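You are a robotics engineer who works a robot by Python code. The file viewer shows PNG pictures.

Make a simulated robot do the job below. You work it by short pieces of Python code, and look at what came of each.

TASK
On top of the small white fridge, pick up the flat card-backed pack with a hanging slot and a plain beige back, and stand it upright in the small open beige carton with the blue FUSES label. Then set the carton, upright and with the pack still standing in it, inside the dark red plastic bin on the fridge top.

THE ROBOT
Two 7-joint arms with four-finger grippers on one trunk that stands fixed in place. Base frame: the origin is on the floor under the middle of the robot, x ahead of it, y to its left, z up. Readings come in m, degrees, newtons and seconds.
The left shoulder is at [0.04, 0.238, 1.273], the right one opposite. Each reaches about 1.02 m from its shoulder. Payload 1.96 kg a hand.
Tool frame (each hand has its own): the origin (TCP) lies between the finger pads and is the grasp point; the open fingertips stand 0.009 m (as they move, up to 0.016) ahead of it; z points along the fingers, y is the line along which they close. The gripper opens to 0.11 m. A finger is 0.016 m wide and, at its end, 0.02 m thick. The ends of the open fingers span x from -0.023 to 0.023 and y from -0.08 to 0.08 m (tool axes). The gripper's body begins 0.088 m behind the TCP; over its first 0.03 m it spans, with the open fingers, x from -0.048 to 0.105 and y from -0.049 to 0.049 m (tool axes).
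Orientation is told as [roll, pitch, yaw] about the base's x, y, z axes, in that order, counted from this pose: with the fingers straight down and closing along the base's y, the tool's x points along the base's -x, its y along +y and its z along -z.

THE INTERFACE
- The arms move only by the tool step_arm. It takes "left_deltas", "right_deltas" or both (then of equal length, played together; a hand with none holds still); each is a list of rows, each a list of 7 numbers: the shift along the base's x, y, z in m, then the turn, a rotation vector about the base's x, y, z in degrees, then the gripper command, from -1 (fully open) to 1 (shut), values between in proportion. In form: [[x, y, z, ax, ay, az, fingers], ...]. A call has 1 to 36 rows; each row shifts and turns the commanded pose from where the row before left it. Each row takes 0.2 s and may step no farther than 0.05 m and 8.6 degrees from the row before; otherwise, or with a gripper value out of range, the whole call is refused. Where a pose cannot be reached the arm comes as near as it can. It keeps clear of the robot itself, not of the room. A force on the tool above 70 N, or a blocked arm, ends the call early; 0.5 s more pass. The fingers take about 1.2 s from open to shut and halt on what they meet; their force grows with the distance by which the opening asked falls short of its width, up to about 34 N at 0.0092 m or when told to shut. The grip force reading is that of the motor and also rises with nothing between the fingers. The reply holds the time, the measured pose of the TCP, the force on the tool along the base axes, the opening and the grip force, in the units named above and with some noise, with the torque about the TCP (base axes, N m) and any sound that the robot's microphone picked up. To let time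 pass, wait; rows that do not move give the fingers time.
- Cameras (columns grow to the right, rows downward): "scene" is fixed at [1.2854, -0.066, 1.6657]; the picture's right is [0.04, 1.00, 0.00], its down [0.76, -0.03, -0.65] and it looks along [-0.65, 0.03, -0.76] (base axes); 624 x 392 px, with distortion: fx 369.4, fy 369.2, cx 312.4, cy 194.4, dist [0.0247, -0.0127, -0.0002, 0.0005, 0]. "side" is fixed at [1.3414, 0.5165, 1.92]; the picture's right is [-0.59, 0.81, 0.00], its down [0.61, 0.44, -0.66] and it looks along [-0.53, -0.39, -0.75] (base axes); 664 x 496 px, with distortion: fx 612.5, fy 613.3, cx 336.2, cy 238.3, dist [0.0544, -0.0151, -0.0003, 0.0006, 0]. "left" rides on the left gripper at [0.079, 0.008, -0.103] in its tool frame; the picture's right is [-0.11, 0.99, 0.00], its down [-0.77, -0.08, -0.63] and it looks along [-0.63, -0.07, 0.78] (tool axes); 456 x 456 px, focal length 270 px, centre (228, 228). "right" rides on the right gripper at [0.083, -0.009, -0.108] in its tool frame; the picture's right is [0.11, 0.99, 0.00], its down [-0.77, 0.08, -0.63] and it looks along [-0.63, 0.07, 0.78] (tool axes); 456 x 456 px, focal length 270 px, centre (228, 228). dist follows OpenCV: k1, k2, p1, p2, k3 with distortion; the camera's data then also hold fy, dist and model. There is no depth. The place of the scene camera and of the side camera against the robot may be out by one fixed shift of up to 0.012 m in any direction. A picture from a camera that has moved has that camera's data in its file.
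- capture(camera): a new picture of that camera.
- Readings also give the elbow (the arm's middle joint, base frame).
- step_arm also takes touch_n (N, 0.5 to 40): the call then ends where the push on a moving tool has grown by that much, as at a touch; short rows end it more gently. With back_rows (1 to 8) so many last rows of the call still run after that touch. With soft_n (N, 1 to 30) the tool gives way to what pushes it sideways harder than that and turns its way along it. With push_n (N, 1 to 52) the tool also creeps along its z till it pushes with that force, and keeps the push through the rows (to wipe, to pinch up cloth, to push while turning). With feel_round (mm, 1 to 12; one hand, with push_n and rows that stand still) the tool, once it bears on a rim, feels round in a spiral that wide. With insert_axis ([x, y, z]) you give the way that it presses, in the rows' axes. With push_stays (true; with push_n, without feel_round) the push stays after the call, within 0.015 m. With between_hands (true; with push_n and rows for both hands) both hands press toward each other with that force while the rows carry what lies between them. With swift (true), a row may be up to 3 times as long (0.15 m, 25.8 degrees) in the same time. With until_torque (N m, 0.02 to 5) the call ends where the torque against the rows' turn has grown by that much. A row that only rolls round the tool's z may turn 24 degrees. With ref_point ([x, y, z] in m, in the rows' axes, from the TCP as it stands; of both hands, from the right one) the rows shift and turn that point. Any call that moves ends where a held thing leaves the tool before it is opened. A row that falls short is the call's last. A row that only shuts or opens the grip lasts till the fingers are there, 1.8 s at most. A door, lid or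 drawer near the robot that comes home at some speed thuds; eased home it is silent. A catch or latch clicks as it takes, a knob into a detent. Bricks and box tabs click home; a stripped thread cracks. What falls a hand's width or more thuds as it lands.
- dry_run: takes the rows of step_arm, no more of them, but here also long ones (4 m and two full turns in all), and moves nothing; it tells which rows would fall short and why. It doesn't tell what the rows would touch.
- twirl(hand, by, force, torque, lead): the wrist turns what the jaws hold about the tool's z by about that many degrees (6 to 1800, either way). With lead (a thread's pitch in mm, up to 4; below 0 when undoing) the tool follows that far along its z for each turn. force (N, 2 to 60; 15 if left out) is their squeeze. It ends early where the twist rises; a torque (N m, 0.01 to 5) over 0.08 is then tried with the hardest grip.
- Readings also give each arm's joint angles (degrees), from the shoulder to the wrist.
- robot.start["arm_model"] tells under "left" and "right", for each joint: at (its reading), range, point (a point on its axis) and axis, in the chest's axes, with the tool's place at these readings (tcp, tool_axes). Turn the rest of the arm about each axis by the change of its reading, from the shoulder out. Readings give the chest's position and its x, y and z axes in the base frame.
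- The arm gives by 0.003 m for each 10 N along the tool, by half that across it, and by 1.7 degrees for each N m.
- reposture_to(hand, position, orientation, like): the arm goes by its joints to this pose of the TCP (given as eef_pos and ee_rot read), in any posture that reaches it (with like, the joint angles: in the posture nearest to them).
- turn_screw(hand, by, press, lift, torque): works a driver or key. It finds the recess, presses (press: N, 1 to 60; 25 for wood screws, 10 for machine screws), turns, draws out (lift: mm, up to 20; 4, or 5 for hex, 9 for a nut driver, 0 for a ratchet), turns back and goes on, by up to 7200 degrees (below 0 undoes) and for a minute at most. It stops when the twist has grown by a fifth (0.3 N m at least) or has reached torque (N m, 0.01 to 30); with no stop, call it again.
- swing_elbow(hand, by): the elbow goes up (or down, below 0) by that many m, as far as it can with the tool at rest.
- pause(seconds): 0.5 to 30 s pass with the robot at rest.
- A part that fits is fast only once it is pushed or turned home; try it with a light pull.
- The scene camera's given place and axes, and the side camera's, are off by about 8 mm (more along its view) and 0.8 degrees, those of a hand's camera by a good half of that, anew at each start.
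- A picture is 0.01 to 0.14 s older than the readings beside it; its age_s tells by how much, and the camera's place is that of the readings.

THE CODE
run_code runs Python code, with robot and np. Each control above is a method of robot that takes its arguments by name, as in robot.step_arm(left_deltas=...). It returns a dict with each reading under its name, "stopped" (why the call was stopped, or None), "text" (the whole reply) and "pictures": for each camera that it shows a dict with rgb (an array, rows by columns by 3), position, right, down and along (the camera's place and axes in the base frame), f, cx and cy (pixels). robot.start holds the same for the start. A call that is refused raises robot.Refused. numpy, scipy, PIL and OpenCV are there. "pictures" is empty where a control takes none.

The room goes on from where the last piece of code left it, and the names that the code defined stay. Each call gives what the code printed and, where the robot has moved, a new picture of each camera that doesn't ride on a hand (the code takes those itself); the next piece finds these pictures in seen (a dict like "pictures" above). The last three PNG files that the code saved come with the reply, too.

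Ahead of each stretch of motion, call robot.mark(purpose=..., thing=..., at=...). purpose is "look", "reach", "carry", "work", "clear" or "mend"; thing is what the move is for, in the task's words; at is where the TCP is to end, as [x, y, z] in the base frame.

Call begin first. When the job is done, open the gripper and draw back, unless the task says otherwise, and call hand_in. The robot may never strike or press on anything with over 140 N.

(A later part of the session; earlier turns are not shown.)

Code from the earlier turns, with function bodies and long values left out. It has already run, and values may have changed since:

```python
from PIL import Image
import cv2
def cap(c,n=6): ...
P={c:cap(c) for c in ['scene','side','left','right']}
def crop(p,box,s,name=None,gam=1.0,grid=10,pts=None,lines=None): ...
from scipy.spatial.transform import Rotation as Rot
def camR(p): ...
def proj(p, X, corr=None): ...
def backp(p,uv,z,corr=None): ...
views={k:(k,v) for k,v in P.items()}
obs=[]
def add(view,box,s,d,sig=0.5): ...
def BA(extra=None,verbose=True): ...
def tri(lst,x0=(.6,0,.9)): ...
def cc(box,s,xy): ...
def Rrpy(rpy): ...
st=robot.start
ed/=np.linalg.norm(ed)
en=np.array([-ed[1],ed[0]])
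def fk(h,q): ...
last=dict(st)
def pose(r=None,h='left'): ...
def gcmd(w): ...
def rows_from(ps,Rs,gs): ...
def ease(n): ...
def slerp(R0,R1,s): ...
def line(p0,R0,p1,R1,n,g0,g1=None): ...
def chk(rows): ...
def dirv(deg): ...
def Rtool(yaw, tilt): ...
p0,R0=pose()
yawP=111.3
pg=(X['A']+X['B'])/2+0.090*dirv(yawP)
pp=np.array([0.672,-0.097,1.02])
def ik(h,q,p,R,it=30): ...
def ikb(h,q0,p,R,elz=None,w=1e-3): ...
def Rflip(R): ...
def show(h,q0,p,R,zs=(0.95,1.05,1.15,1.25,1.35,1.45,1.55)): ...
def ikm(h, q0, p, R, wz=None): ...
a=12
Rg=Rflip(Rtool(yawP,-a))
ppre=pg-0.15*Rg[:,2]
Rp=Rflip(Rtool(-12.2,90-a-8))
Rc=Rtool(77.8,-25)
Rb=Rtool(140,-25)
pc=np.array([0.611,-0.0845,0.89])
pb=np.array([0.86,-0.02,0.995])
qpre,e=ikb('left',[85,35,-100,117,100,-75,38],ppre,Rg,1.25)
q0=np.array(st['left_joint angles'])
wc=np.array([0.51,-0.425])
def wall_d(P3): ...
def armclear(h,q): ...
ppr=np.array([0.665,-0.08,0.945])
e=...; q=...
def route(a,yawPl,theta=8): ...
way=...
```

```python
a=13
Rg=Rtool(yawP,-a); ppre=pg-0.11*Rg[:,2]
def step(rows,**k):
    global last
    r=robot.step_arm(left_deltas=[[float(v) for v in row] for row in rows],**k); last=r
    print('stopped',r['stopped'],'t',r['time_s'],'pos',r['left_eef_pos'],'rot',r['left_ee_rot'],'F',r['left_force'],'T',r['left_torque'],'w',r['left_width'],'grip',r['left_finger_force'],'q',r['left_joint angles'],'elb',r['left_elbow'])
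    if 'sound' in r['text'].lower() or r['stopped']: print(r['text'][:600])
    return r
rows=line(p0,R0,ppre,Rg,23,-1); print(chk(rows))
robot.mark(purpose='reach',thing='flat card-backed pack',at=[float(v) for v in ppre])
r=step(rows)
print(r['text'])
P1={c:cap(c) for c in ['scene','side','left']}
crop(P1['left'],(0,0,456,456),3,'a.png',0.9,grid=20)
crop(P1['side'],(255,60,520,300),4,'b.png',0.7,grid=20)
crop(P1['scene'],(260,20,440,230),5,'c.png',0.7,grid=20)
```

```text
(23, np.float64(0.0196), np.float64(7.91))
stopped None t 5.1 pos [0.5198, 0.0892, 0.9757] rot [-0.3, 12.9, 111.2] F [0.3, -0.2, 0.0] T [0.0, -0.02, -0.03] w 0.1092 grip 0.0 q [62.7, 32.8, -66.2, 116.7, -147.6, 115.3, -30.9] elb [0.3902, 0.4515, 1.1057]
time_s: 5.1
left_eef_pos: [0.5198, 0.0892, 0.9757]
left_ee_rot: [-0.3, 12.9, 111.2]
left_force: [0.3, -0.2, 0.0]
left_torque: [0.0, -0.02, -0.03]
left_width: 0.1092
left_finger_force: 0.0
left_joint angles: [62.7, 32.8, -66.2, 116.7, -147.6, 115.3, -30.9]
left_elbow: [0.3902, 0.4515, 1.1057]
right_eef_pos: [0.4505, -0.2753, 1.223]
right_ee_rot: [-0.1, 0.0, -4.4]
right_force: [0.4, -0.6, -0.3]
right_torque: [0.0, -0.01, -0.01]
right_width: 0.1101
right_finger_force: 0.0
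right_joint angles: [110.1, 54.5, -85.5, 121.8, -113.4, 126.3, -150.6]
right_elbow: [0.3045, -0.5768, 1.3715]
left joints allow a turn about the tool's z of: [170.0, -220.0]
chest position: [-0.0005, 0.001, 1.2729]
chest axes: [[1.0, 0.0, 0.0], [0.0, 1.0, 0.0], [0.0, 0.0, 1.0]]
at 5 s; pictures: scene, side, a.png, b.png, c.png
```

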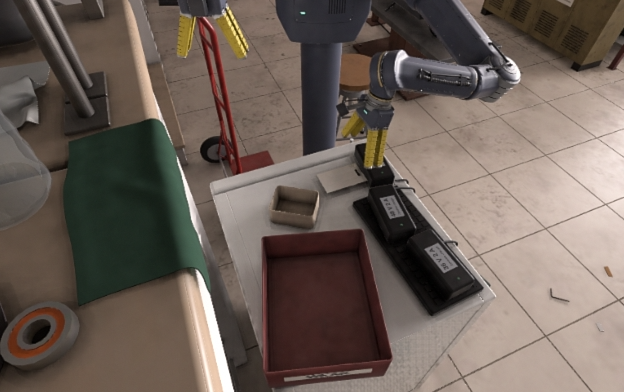

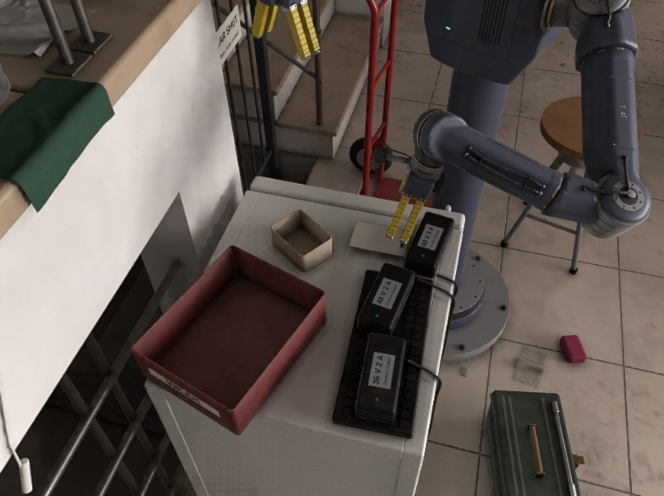

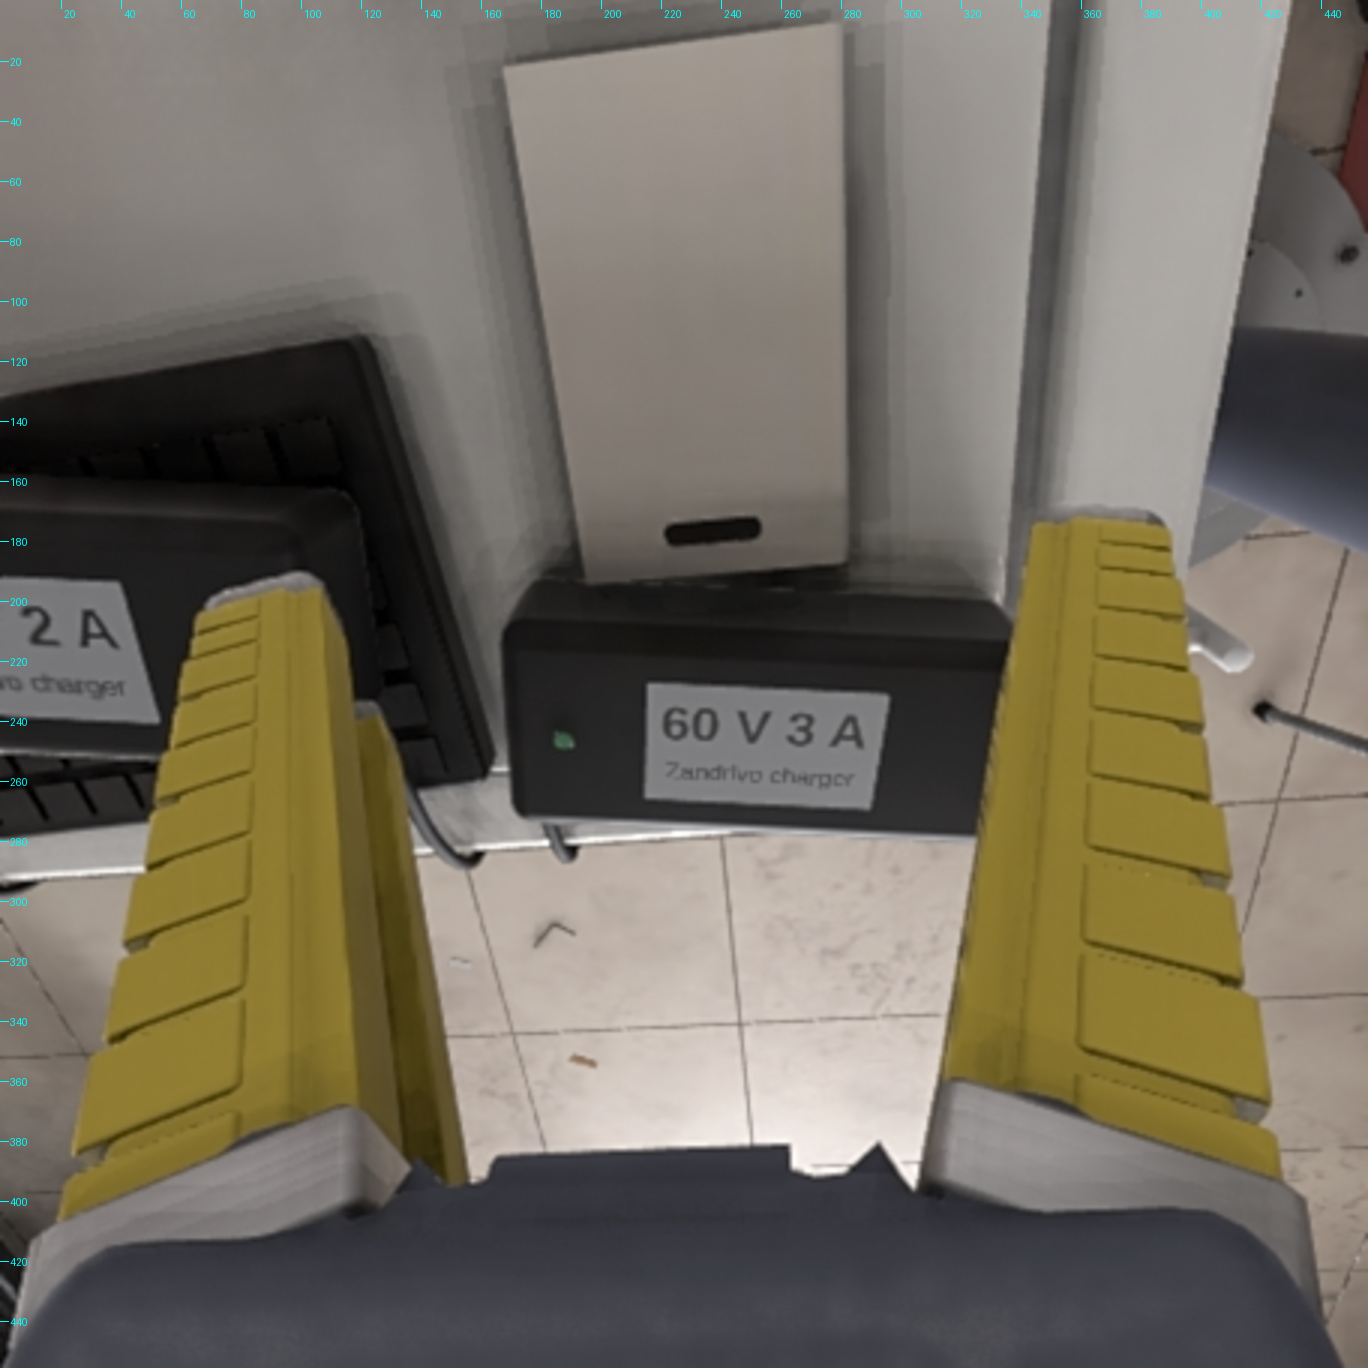

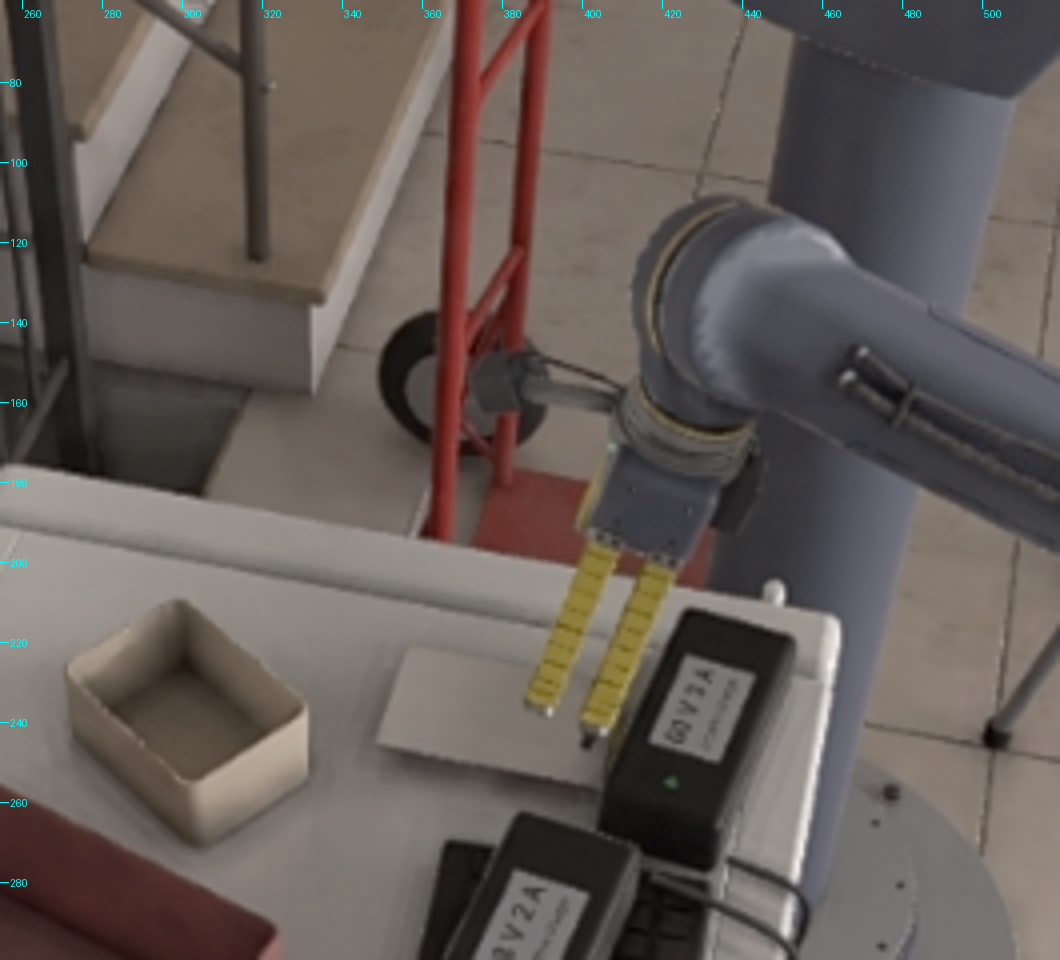

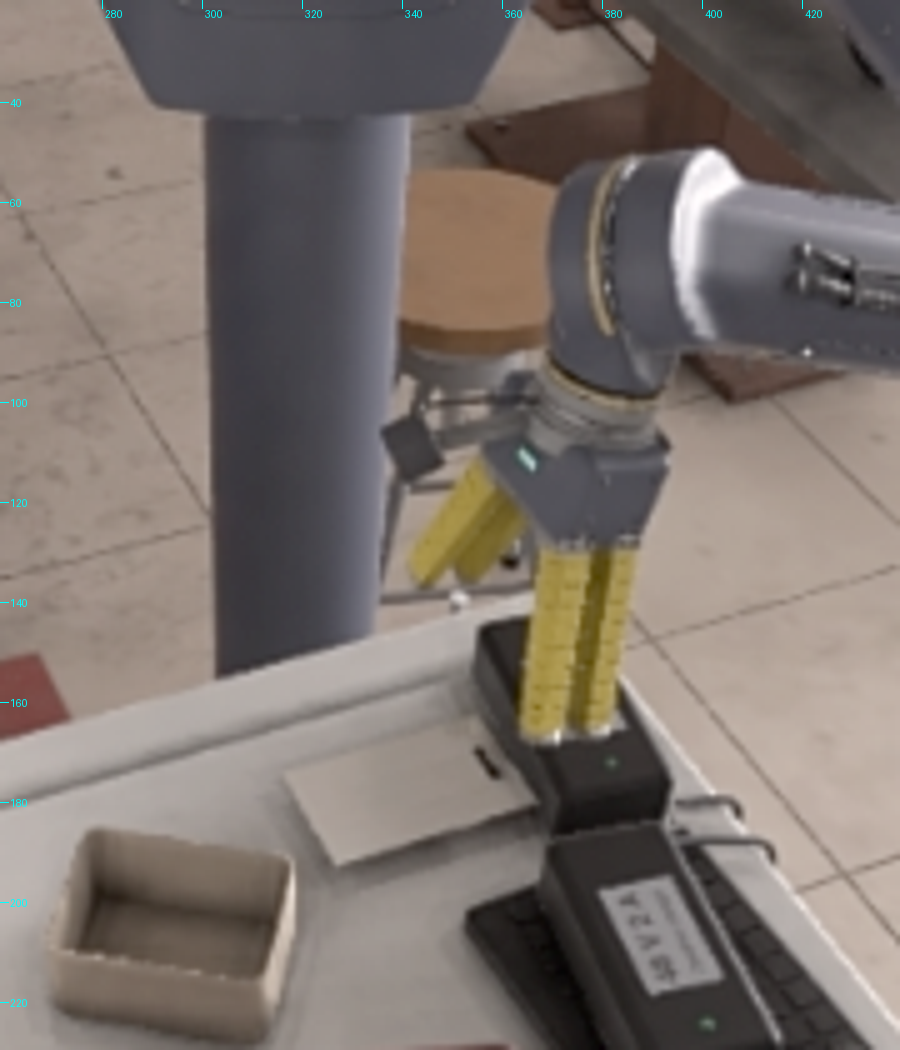

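```python
views['left1']=('left',P1['left'])
add('left1',(0,0),3,dict(B=(503,67),A=(841,24),C=(584,583),D=(847,563),slot=(713,531),led60=(564,740),l60b=(647,683),l60a=(890,694),l60c=(644,799),l60d=(871,809),l48a=(121,582),l48d=(160,723),kb=(366,337,2)))
obs[:]=[o for o in obs if not (o[0]=='left' and o[1]=='C') and not (o[0]=='right' and o[1] in('cNP','kb'))]
p1,R1=pose()
i1=crop(P1['left'],(50,175,150,275),6,None,0.8); i2=crop(P1['left'],(320,155,420,255),6,None,0.8)
i3=crop(P1['left'],(60,330,160,430),6,None,0.8); i4=crop(P1['left'],(290,330,390,430),6,None,0.8)
im=Image.new('RGB',(1200,1200)); im.paste(i1,(0,0)); im.paste(i2,(600,0)); im.paste(i3,(0,600)); im.paste(i4,(600,600)); im.save('a.png')
C,X=BA()
def rayplane(p,uv,corr,p0_,n):
    R=camR(p); t=p['position']+R@corr[:3]; R=R@Rot.from_rotvec(corr[3:]).as_matrix()
    if 'dist' in p:
        K=np.array([[p['f'],0,p['cx']],[0,p['fy'],p['cy']],[0,0,1]]); xy=cv2.undistortPoints(np.array([[uv]],float),K,p['dist'])[0,0]
    else: xy=(np.array(uv)-[p['cx'],p['cy']])/p['f']
    d=R@np.r_[xy,1]; return t+d*((p0_-t)@n)/(d@n)
for uv in [(322,592),(1032,524),(203,610),(1170,525),(355,1108),(948,1080)]:
    print(uv,R1.T@(rayplane(P1['left'],np.array(uv)/3,C['left'],p1+R1[:,0]*0.023,R1[:,0])-p1))
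for a_,b in ['AB','DC','AD','BC']: print(a_,b,np.linalg.norm(X[a_]-X[b]),np.degrees(np.arctan2(*(X[b]-X[a_])[[1,0]])))
```

```text
scene [0.0018 0.0015 0.0128] [-0.0471 -0.4109 -0.9042]
side [ 0.0011  0.0014 -0.    ] [ 0.0713 -0.2617 -0.0284]
left [ 0.0002 -0.0019 -0.0097] [-0.1295  0.0493 -0.0445]
right [-0.001  -0.003  -0.0042] [ 0.1192 -0.0405  0.1877]
A [ 0.5175 -0.031   0.8629] [0.0009 0.001  0.0044]
B [ 0.592  -0.0022  0.8636] [0.001  0.001  0.0044]
C [0.5457 0.1188 0.8634] [0.0008 0.001  0.0045]
D [0.4708 0.0898 0.8641] [0.0008 0.001  0.0045]
bFM [ 1.0843 -0.1418  0.9399] [0.0032 0.0027 0.0049]
bFP [1.0633 0.0919 0.9381] [0.0029 0.0023 0.0051]
bNM [ 0.7922 -0.1649  0.9422] [0.0026 0.0023 0.0045]
bNP [0.7728 0.0707 0.9422] [0.0021 0.0018 0.0047]
cFM [ 0.6785 -0.1583  0.9024] [0.0023 0.0021 0.0046]
cFP [ 0.7036 -0.0463  0.9025] [0.002  0.0017 0.0046]
cNM [ 0.5941 -0.1406  0.9029] [0.002  0.0019 0.0046]
cNP [ 0.6182 -0.027   0.9037] [0.0019 0.0018 0.0048]
kb [0.6213 0.0681 0.8561] [0.0016 0.0015 0.0049]
l36a [0.8121 0.2138 0.911 ] [0.0018 0.0014 0.0045]
l36b [0.8772 0.244  0.9117] [0.0021 0.0016 0.0045]
l36c [0.8593 0.2796 0.9121] [0.0021 0.0015 0.0046]
l36d [0.7956 0.2491 0.9134] [0.0019 0.0015 0.0045]
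l48a [0.6536 0.1312 0.9126] [0.0011 0.0009 0.0042]
l48b [0.7232 0.1482 0.9119] [0.0014 0.0012 0.0043]
l48c [0.7126 0.1864 0.9111] [0.0015 0.0012 0.0044]
l48d [0.6444 0.17   0.9132] [0.0011 0.001  0.0042]
l60a [0.4523 0.1161 0.8916] [0.0008 0.0008 0.0043]
l60b [0.5205 0.1328 0.8907] [0.0009 0.0008 0.0044]
l60c [0.5113 0.1714 0.8914] [0.0008 0.0009 0.0043]
l60d [0.4426 0.1557 0.8906] [0.0008 0.0008 0.0043]
led36 [0.8899 0.2718 0.9132] [0.002  0.0016 0.0045]
led48 [0.7415 0.1727 0.9132] [0.0015 0.0011 0.0043]
led60 [0.5394 0.158  0.8912] [0.0008 0.0008 0.0043]
slot [0.5122 0.0917 0.8642] [0.0008 0.0008 0.0044]
res left D [1.0095 0.3701]
res scene D [ 1.0997 -0.2901]
res left l48b [-1.4582 -0.2639]
res left l36d [ 1.4858 -0.3256]
res left bFM [-0.6344  1.1093]
res left kb [-1.3093 -0.6676]
(322, 592) [ 0.023  -0.0544  0.0018]
(1032, 524) [0.023  0.0563 0.0028]
(203, 610) [ 0.023  -0.0731 -0.0005]
(1170, 525) [ 0.023   0.0747 -0.0011]
(355, 1108) [ 0.023  -0.0227 -0.0787]
(948, 1080) [ 0.023   0.0235 -0.0788]
A B 0.07979905856099133 21.092070559002376
D C 0.08033960828832662 21.15291270218855
A D 0.12953657483509973 111.15210703831221
B C 0.12961721496757006 110.91347881530808
at 5 s; pictures: a.png
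```

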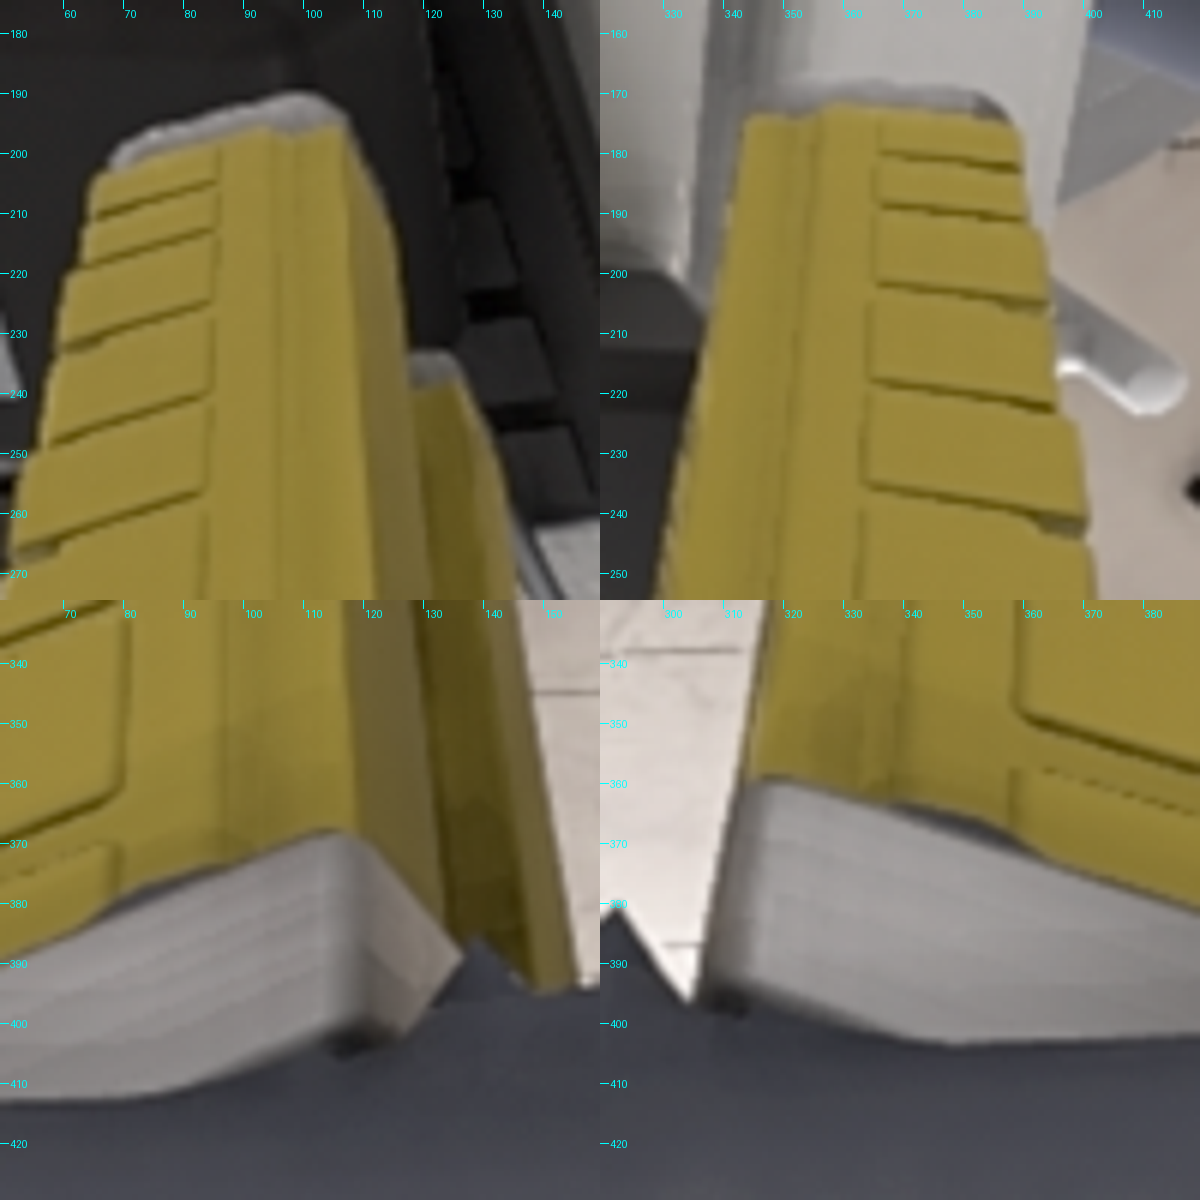

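```python
def fingerlines(p,R,dz=0.0):
    L=[]
    for sx in (-1,1):
        for sy in (-1,1):
            for x in (0.023*sx,0.007*sx):
                poly=np.array([[x,sy*.023,-.079],[x,sy*.056,.008],[x,sy*.075,.003],[x,sy*.050,-.085]])
                L.append(poly@R.T+p+[0,0,dz])
    return L
def ov(view,cam,box,s,L,gam=.7):
    return crop(view,box,s,None,gam,lines=[proj(view,l,C[cam]) -.5 for l in L])
i1=ov(P1['scene'],'scene',(332,100,402,180),8,fingerlines(p1,R1)); i2=ov(P1['side'],'side',(370,180,440,260),8,fingerlines(p1,R1))
i3=ov(P['scene'],'scene',(355,0,440,60),7,fingerlines(p0,R0)); i4=ov(P['side'],'side',(425,45,525,130),6,fingerlines(p0,R0))
im=Image.new('RGB',(1200,1160)); im.paste(i1,(0,0)); im.paste(i2,(600,0)); im.paste(i3,(0,640)); im.paste(i4,(600,640)); im.save('a.png')
crop(P1['left'],(0,60,180,300),5,'b.png',0.4)
```

```text
at 5 s; pictures: a.png, b.png
```

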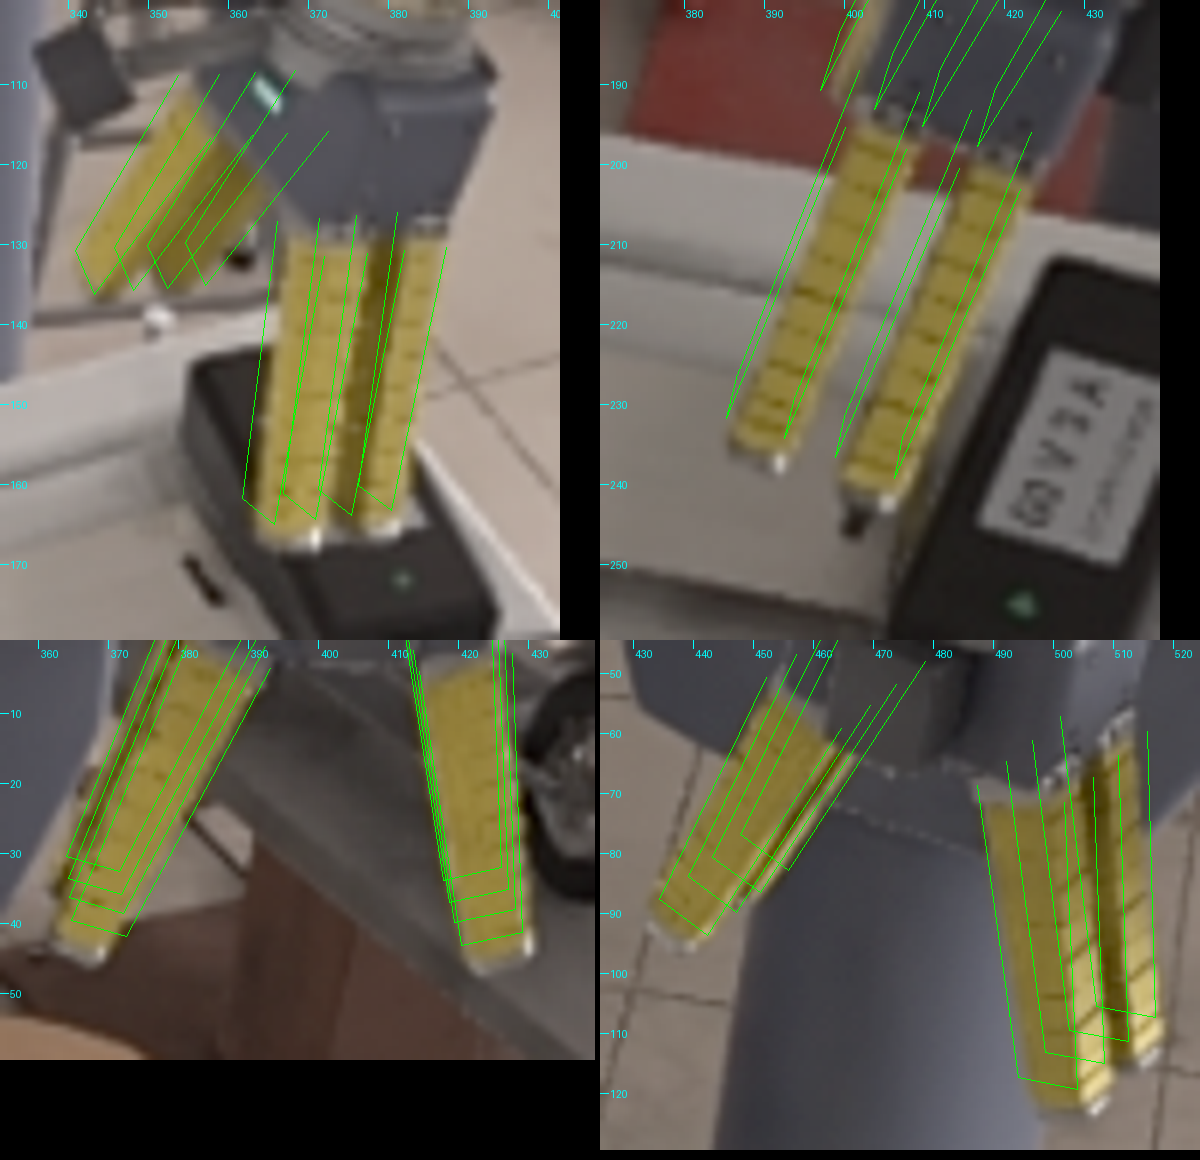

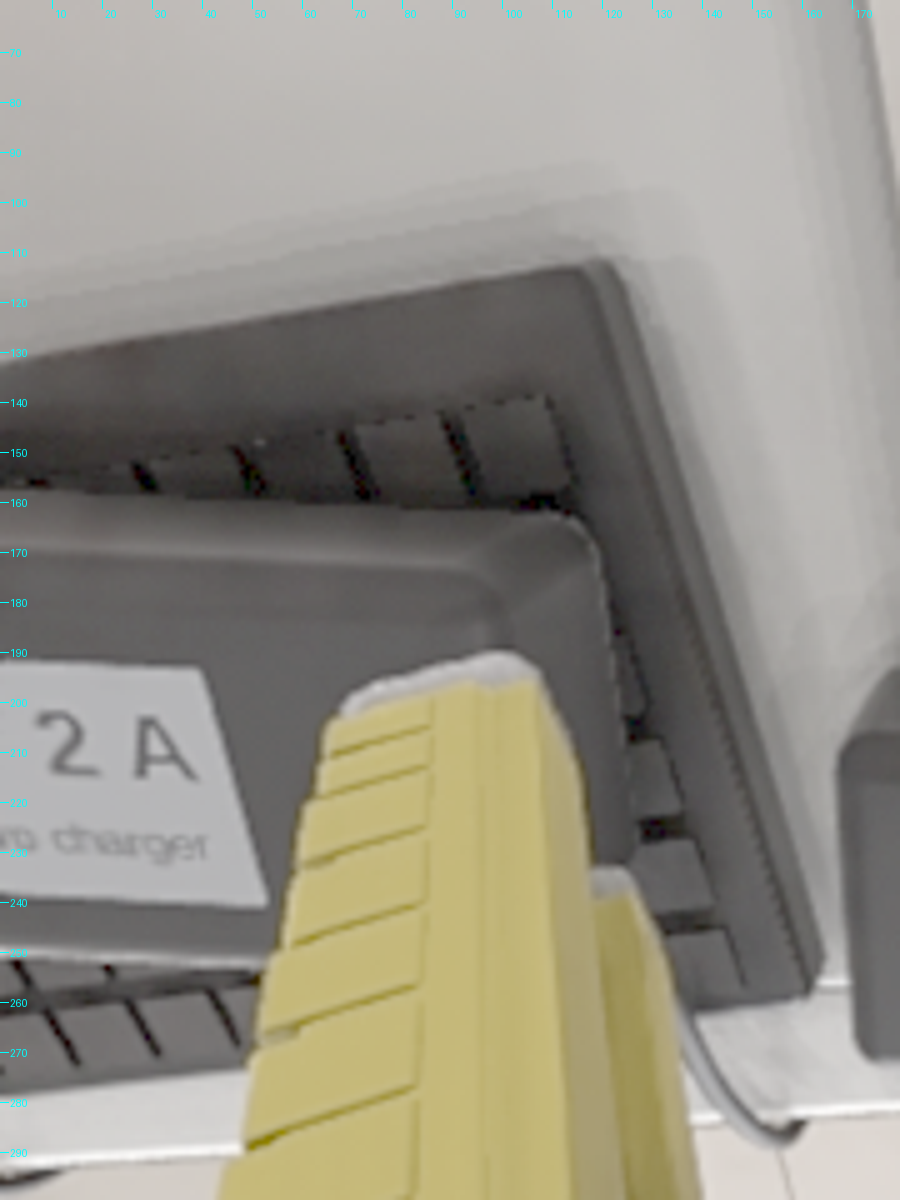

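```python
yawP=111.05; Rg=Rtool(yawP,-a)
cen=(X['A']+X['B']+X['C']+X['D'])/4
pg=cen+(0.093-0.065)*dirv(yawP); pg[2]=0.868
pmid=pg-0.022*Rg[:,2]
p,R=pose()
rows=line(p,R,pmid,Rg,8,-1,gcmd(0.098)); print(chk(rows),pg,pmid)
robot.mark(purpose='reach',thing='flat card-backed pack',at=[float(v) for v in pg])
r=step(rows)
P2={c:cap(c) for c in ['scene','side','left']}
p2,R2=pose()
card=np.array([X[k] for k in 'ABCDA'])
crop(P2['left'],(0,0,456,456),2,'a.png',0.9,grid=20,lines=[proj(P2['left'],card,C['left'])-.5])
crop(P2['side'],(335,180,465,290),8,'b.png',0.7)
crop(P2['scene'],(300,120,410,220),8,'c.png',0.7)
```

```text
(8, np.float64(0.0167), np.float64(0.07)) [0.5215 0.07   0.868 ] [0.5197 0.0746 0.8894]
stopped None t 7.2 pos [0.5184, 0.0761, 0.889] rot [0.3, 13.2, 111.3] F [-1.0, -0.1, -0.2] T [0.0, 0.04, -0.02] w 0.0983 grip 1.0 q [57.0, 31.4, -71.6, 111.8, -149.8, 104.7, -28.2] elb [0.3769, 0.4416, 1.0677]
at 7 s; pictures: scene, side, a.png, b.png, c.png
```

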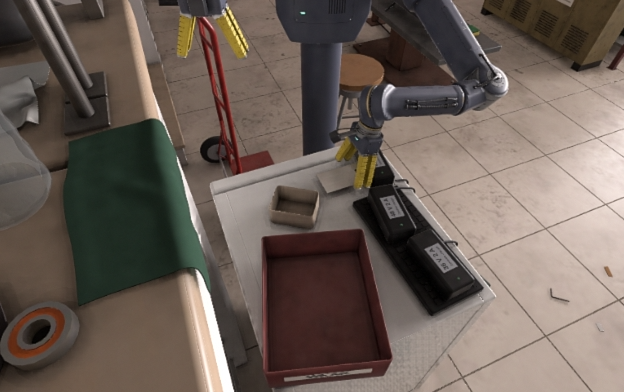

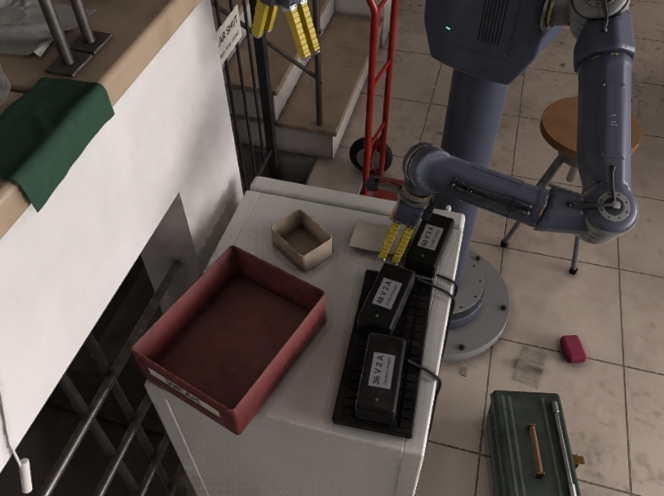

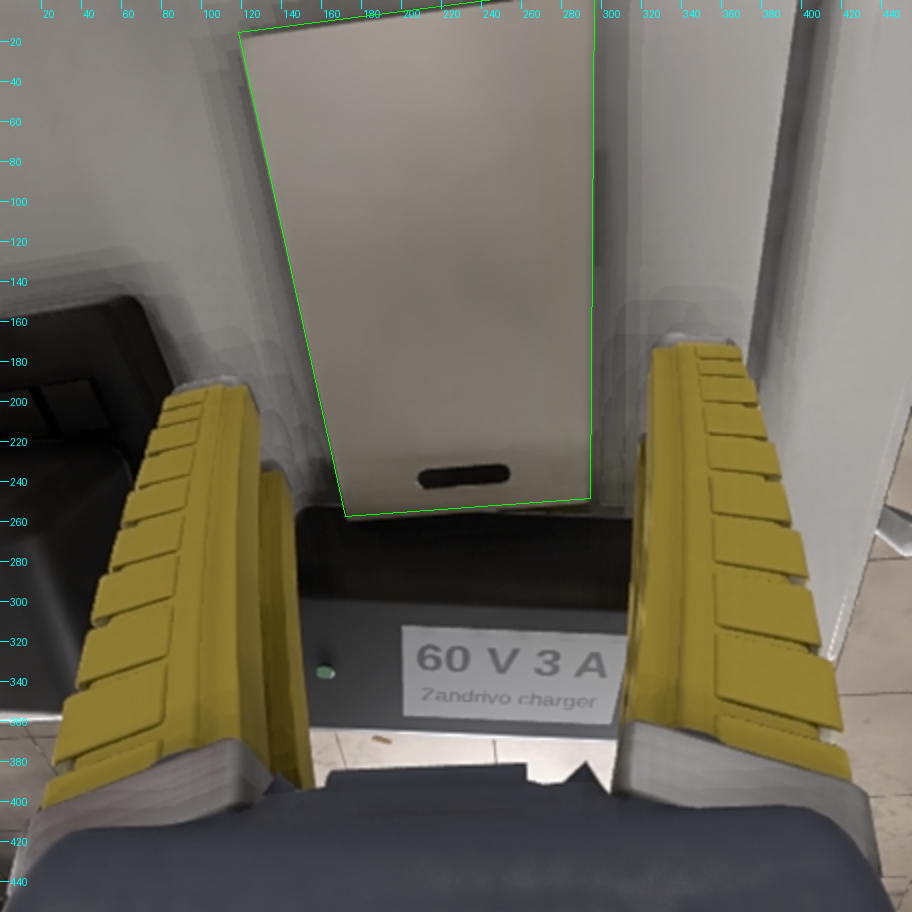

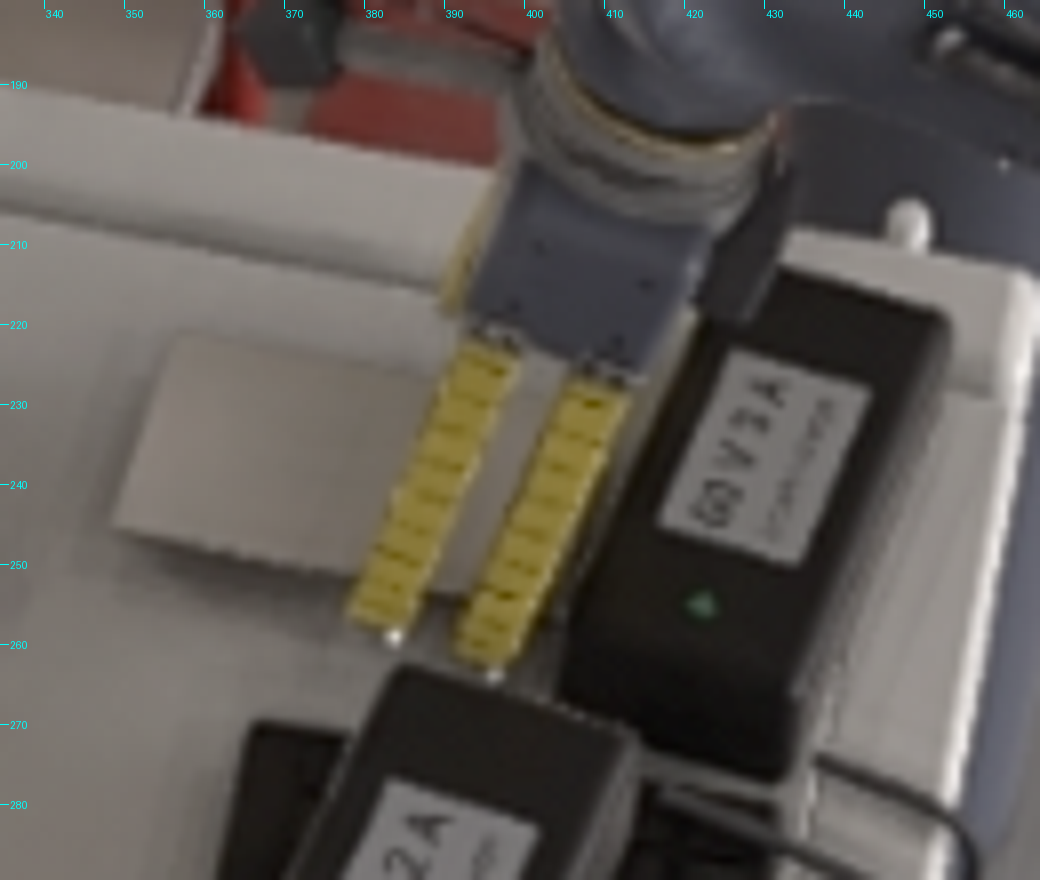

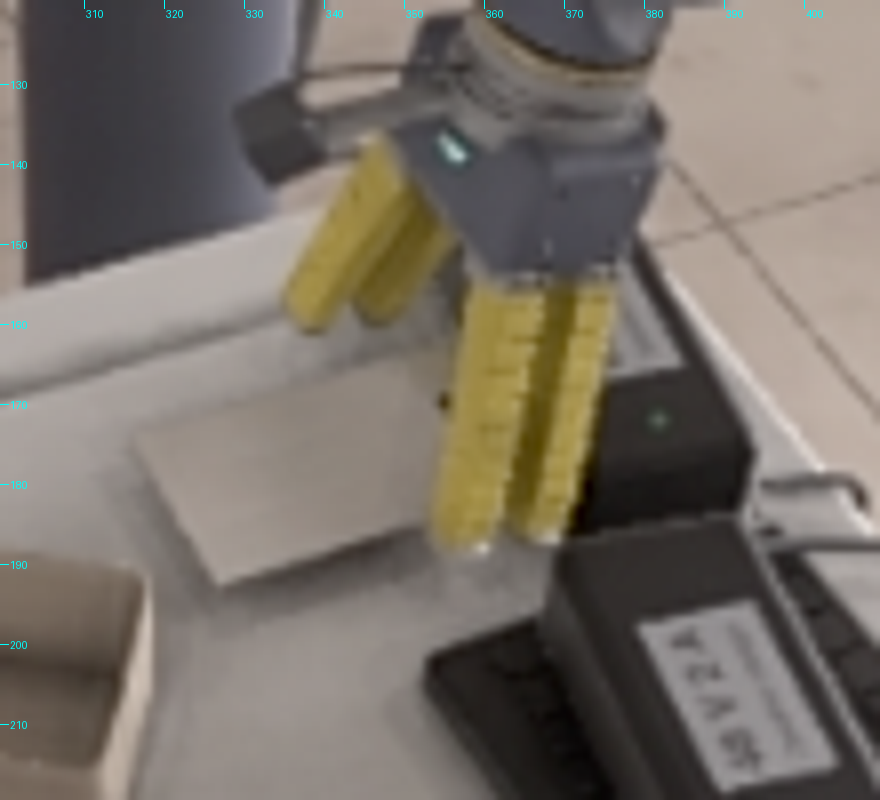

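```python
p,R=pose()
tgt=pg+0.011*Rg[:,2]
n=14; g=gcmd(0.098)
rows=[[*((tgt-p)/n),0,0,0,g] for i in range(n)]
r=step(rows,touch_n=2.5)
print(r['text'][:400])
P3={c:cap(c,3) for c in ['scene','side','left']}
crop(P3['left'],(0,0,456,456),2,'a.png',0.9,grid=20,lines=[proj(P3['left'],card,C['left'])-.5])
crop(P3['scene'],(300,120,410,220),8,'c.png',0.7)
```

```text
stopped stopped in row 12 (left hand): the force on the tool changed by as much as was asked; the commanded pose now lies on the row's line, as far along as the tool got t 10.1 pos [0.5222, 0.0687, 0.8656] rot [0.2, 13.2, 111.2] F [0.1, 0.7, 1.1] T [0.01, -0.06, 0.02] w 0.0983 grip 1.4 q [55.4, 30.4, -72.5, 109.6, -150.9, 102.4, -28.2] elb [0.3735, 0.4399, 1.0531]
time_s: 10.1
left_eef_pos: [0.5222, 0.0687, 0.8656]
left_ee_rot: [0.2, 13.2, 111.2]
left_force: [0.1, 0.7, 1.1]
left_torque: [0.01, -0.06, 0.02]
left_width: 0.0983
left_finger_force: 1.4
left_joint angles: [55.4, 30.4, -72.5, 109.6, -150.9, 102.4, -28.2]
left_elbow: [0.3735, 0.4399, 1.0531]
right_eef_pos: [0.4504, -0.2754, 1.223]
right_ee_rot: [-0.1, 0.0, -4.4]
right_force: [0.1, -0.2, 0.4]
right_torque: [-0.03, -0.01, -0.05]
right_width: 0.1101
right_finger_force: 0.0
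right_joint angles: [110.1, 54.5, -85.5, 121.8, -113.4, 126.3, -150.6]
right_elbow: [0.3045, -0.5768, 1.3715]
left joints allo
time_s: 10.1
left_eef_pos: [0.5222, 0.0687, 0.8656]
left_ee_rot: [0.2, 13.2, 111.2]
left_force: [0.1, 0.7, 1.1]
left_torque: [0.01, -0.06, 0.02]
left_width: 0.0983
left_finger_force: 1.4
left_joint angles: [55.4, 30.4, -72.5, 109.6, -150.9, 102.4, -28.2]
left_elbow: [0.3735, 0.4399, 1.0531]
right_eef_pos: [0.4504, -0.2754, 1.223]
right_ee_rot: [-0.1, 0.0, -4.4]
right_force: [0.1, -0.2, 0.4]
right_
at 10 s; pictures: scene, side, a.png, c.png
```

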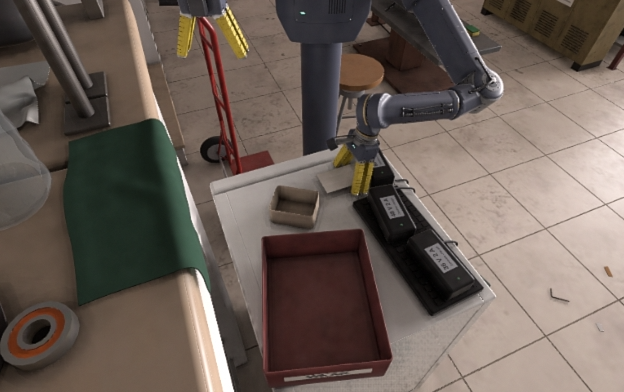

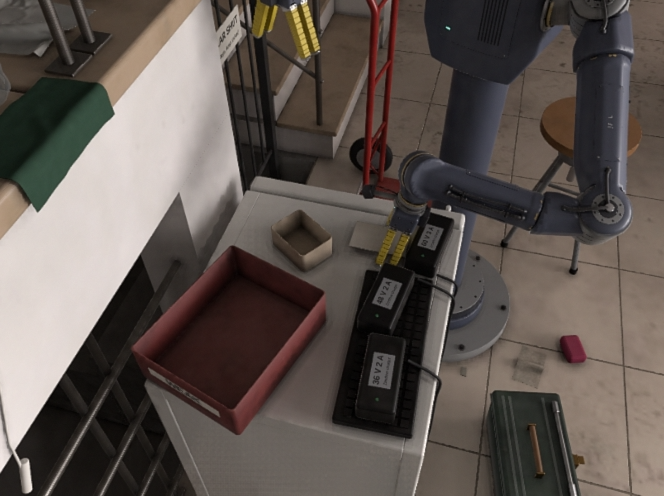

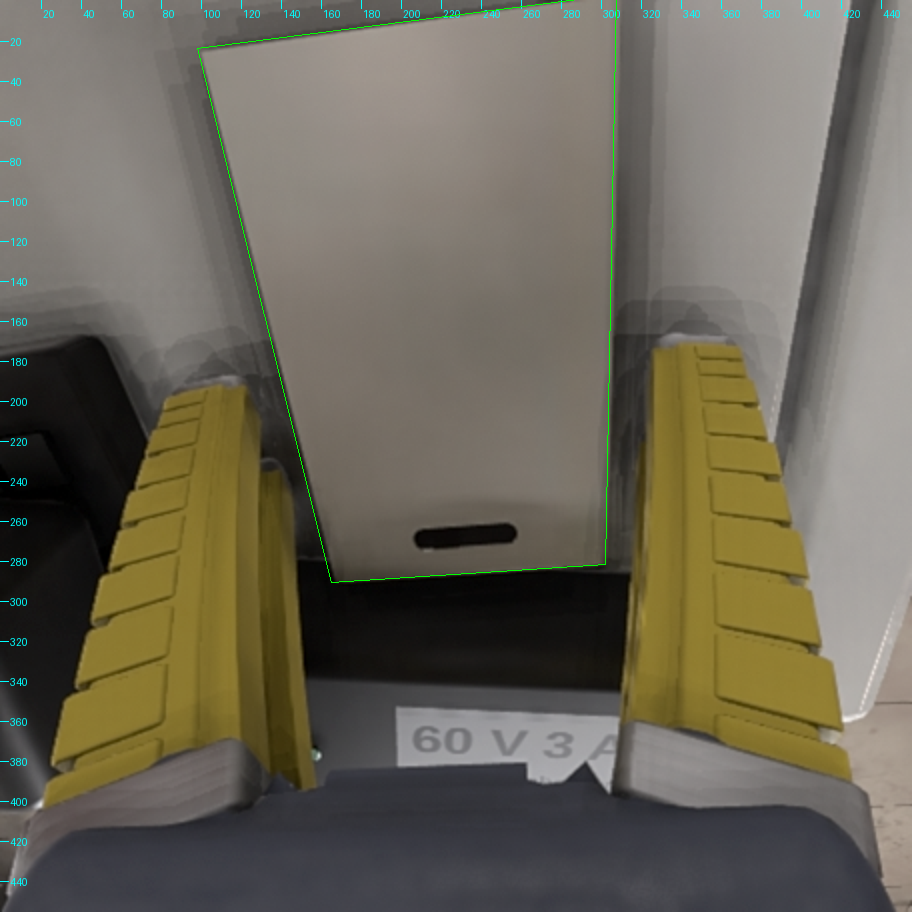

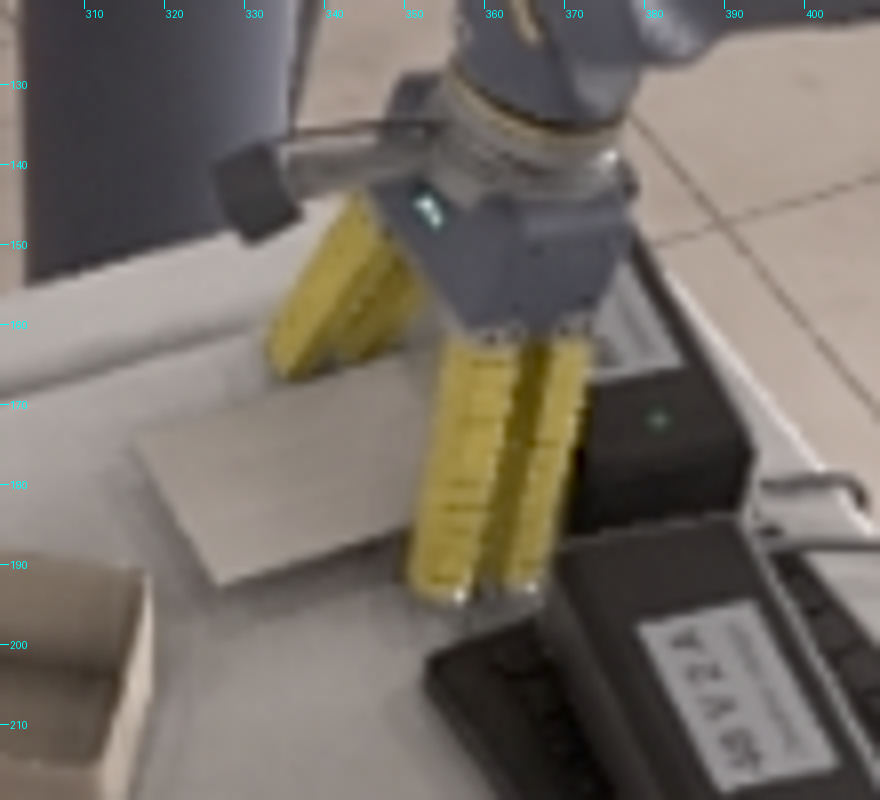

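```python
rows=[[0,0,0.0015,0,0,0,gcmd(0.092)],[0,0,0.0007,0,0,0,gcmd(0.086)],[0,0,0,0,0,0,gcmd(0.081)],[0,0,0,0,0,0,gcmd(0.077)],[0,0,0,0,0,0,gcmd(0.077)]]
r=step(rows)
P4={c:cap(c,3) for c in ['scene','left']}
crop(P4['left'],(0,0,456,456),2,'a.png',0.9,grid=20,lines=[proj(P4['left'],card,C['left'])-.5])
crop(P4['scene'],(300,120,410,220),8,'c.png',0.7)
```

```text
stopped None t 11.9 pos [0.5205, 0.0682, 0.8665] rot [0.2, 12.8, 111.2] F [0.3, -0.2, 3.2] T [0.05, -0.1, 0.0] w 0.0801 grip 7.3 q [55.8, 30.5, -72.7, 109.9, -150.9, 102.9, -28.0] elb [0.3746, 0.4355, 1.0614]
at 12 s; pictures: scene, side, a.png, c.png
```

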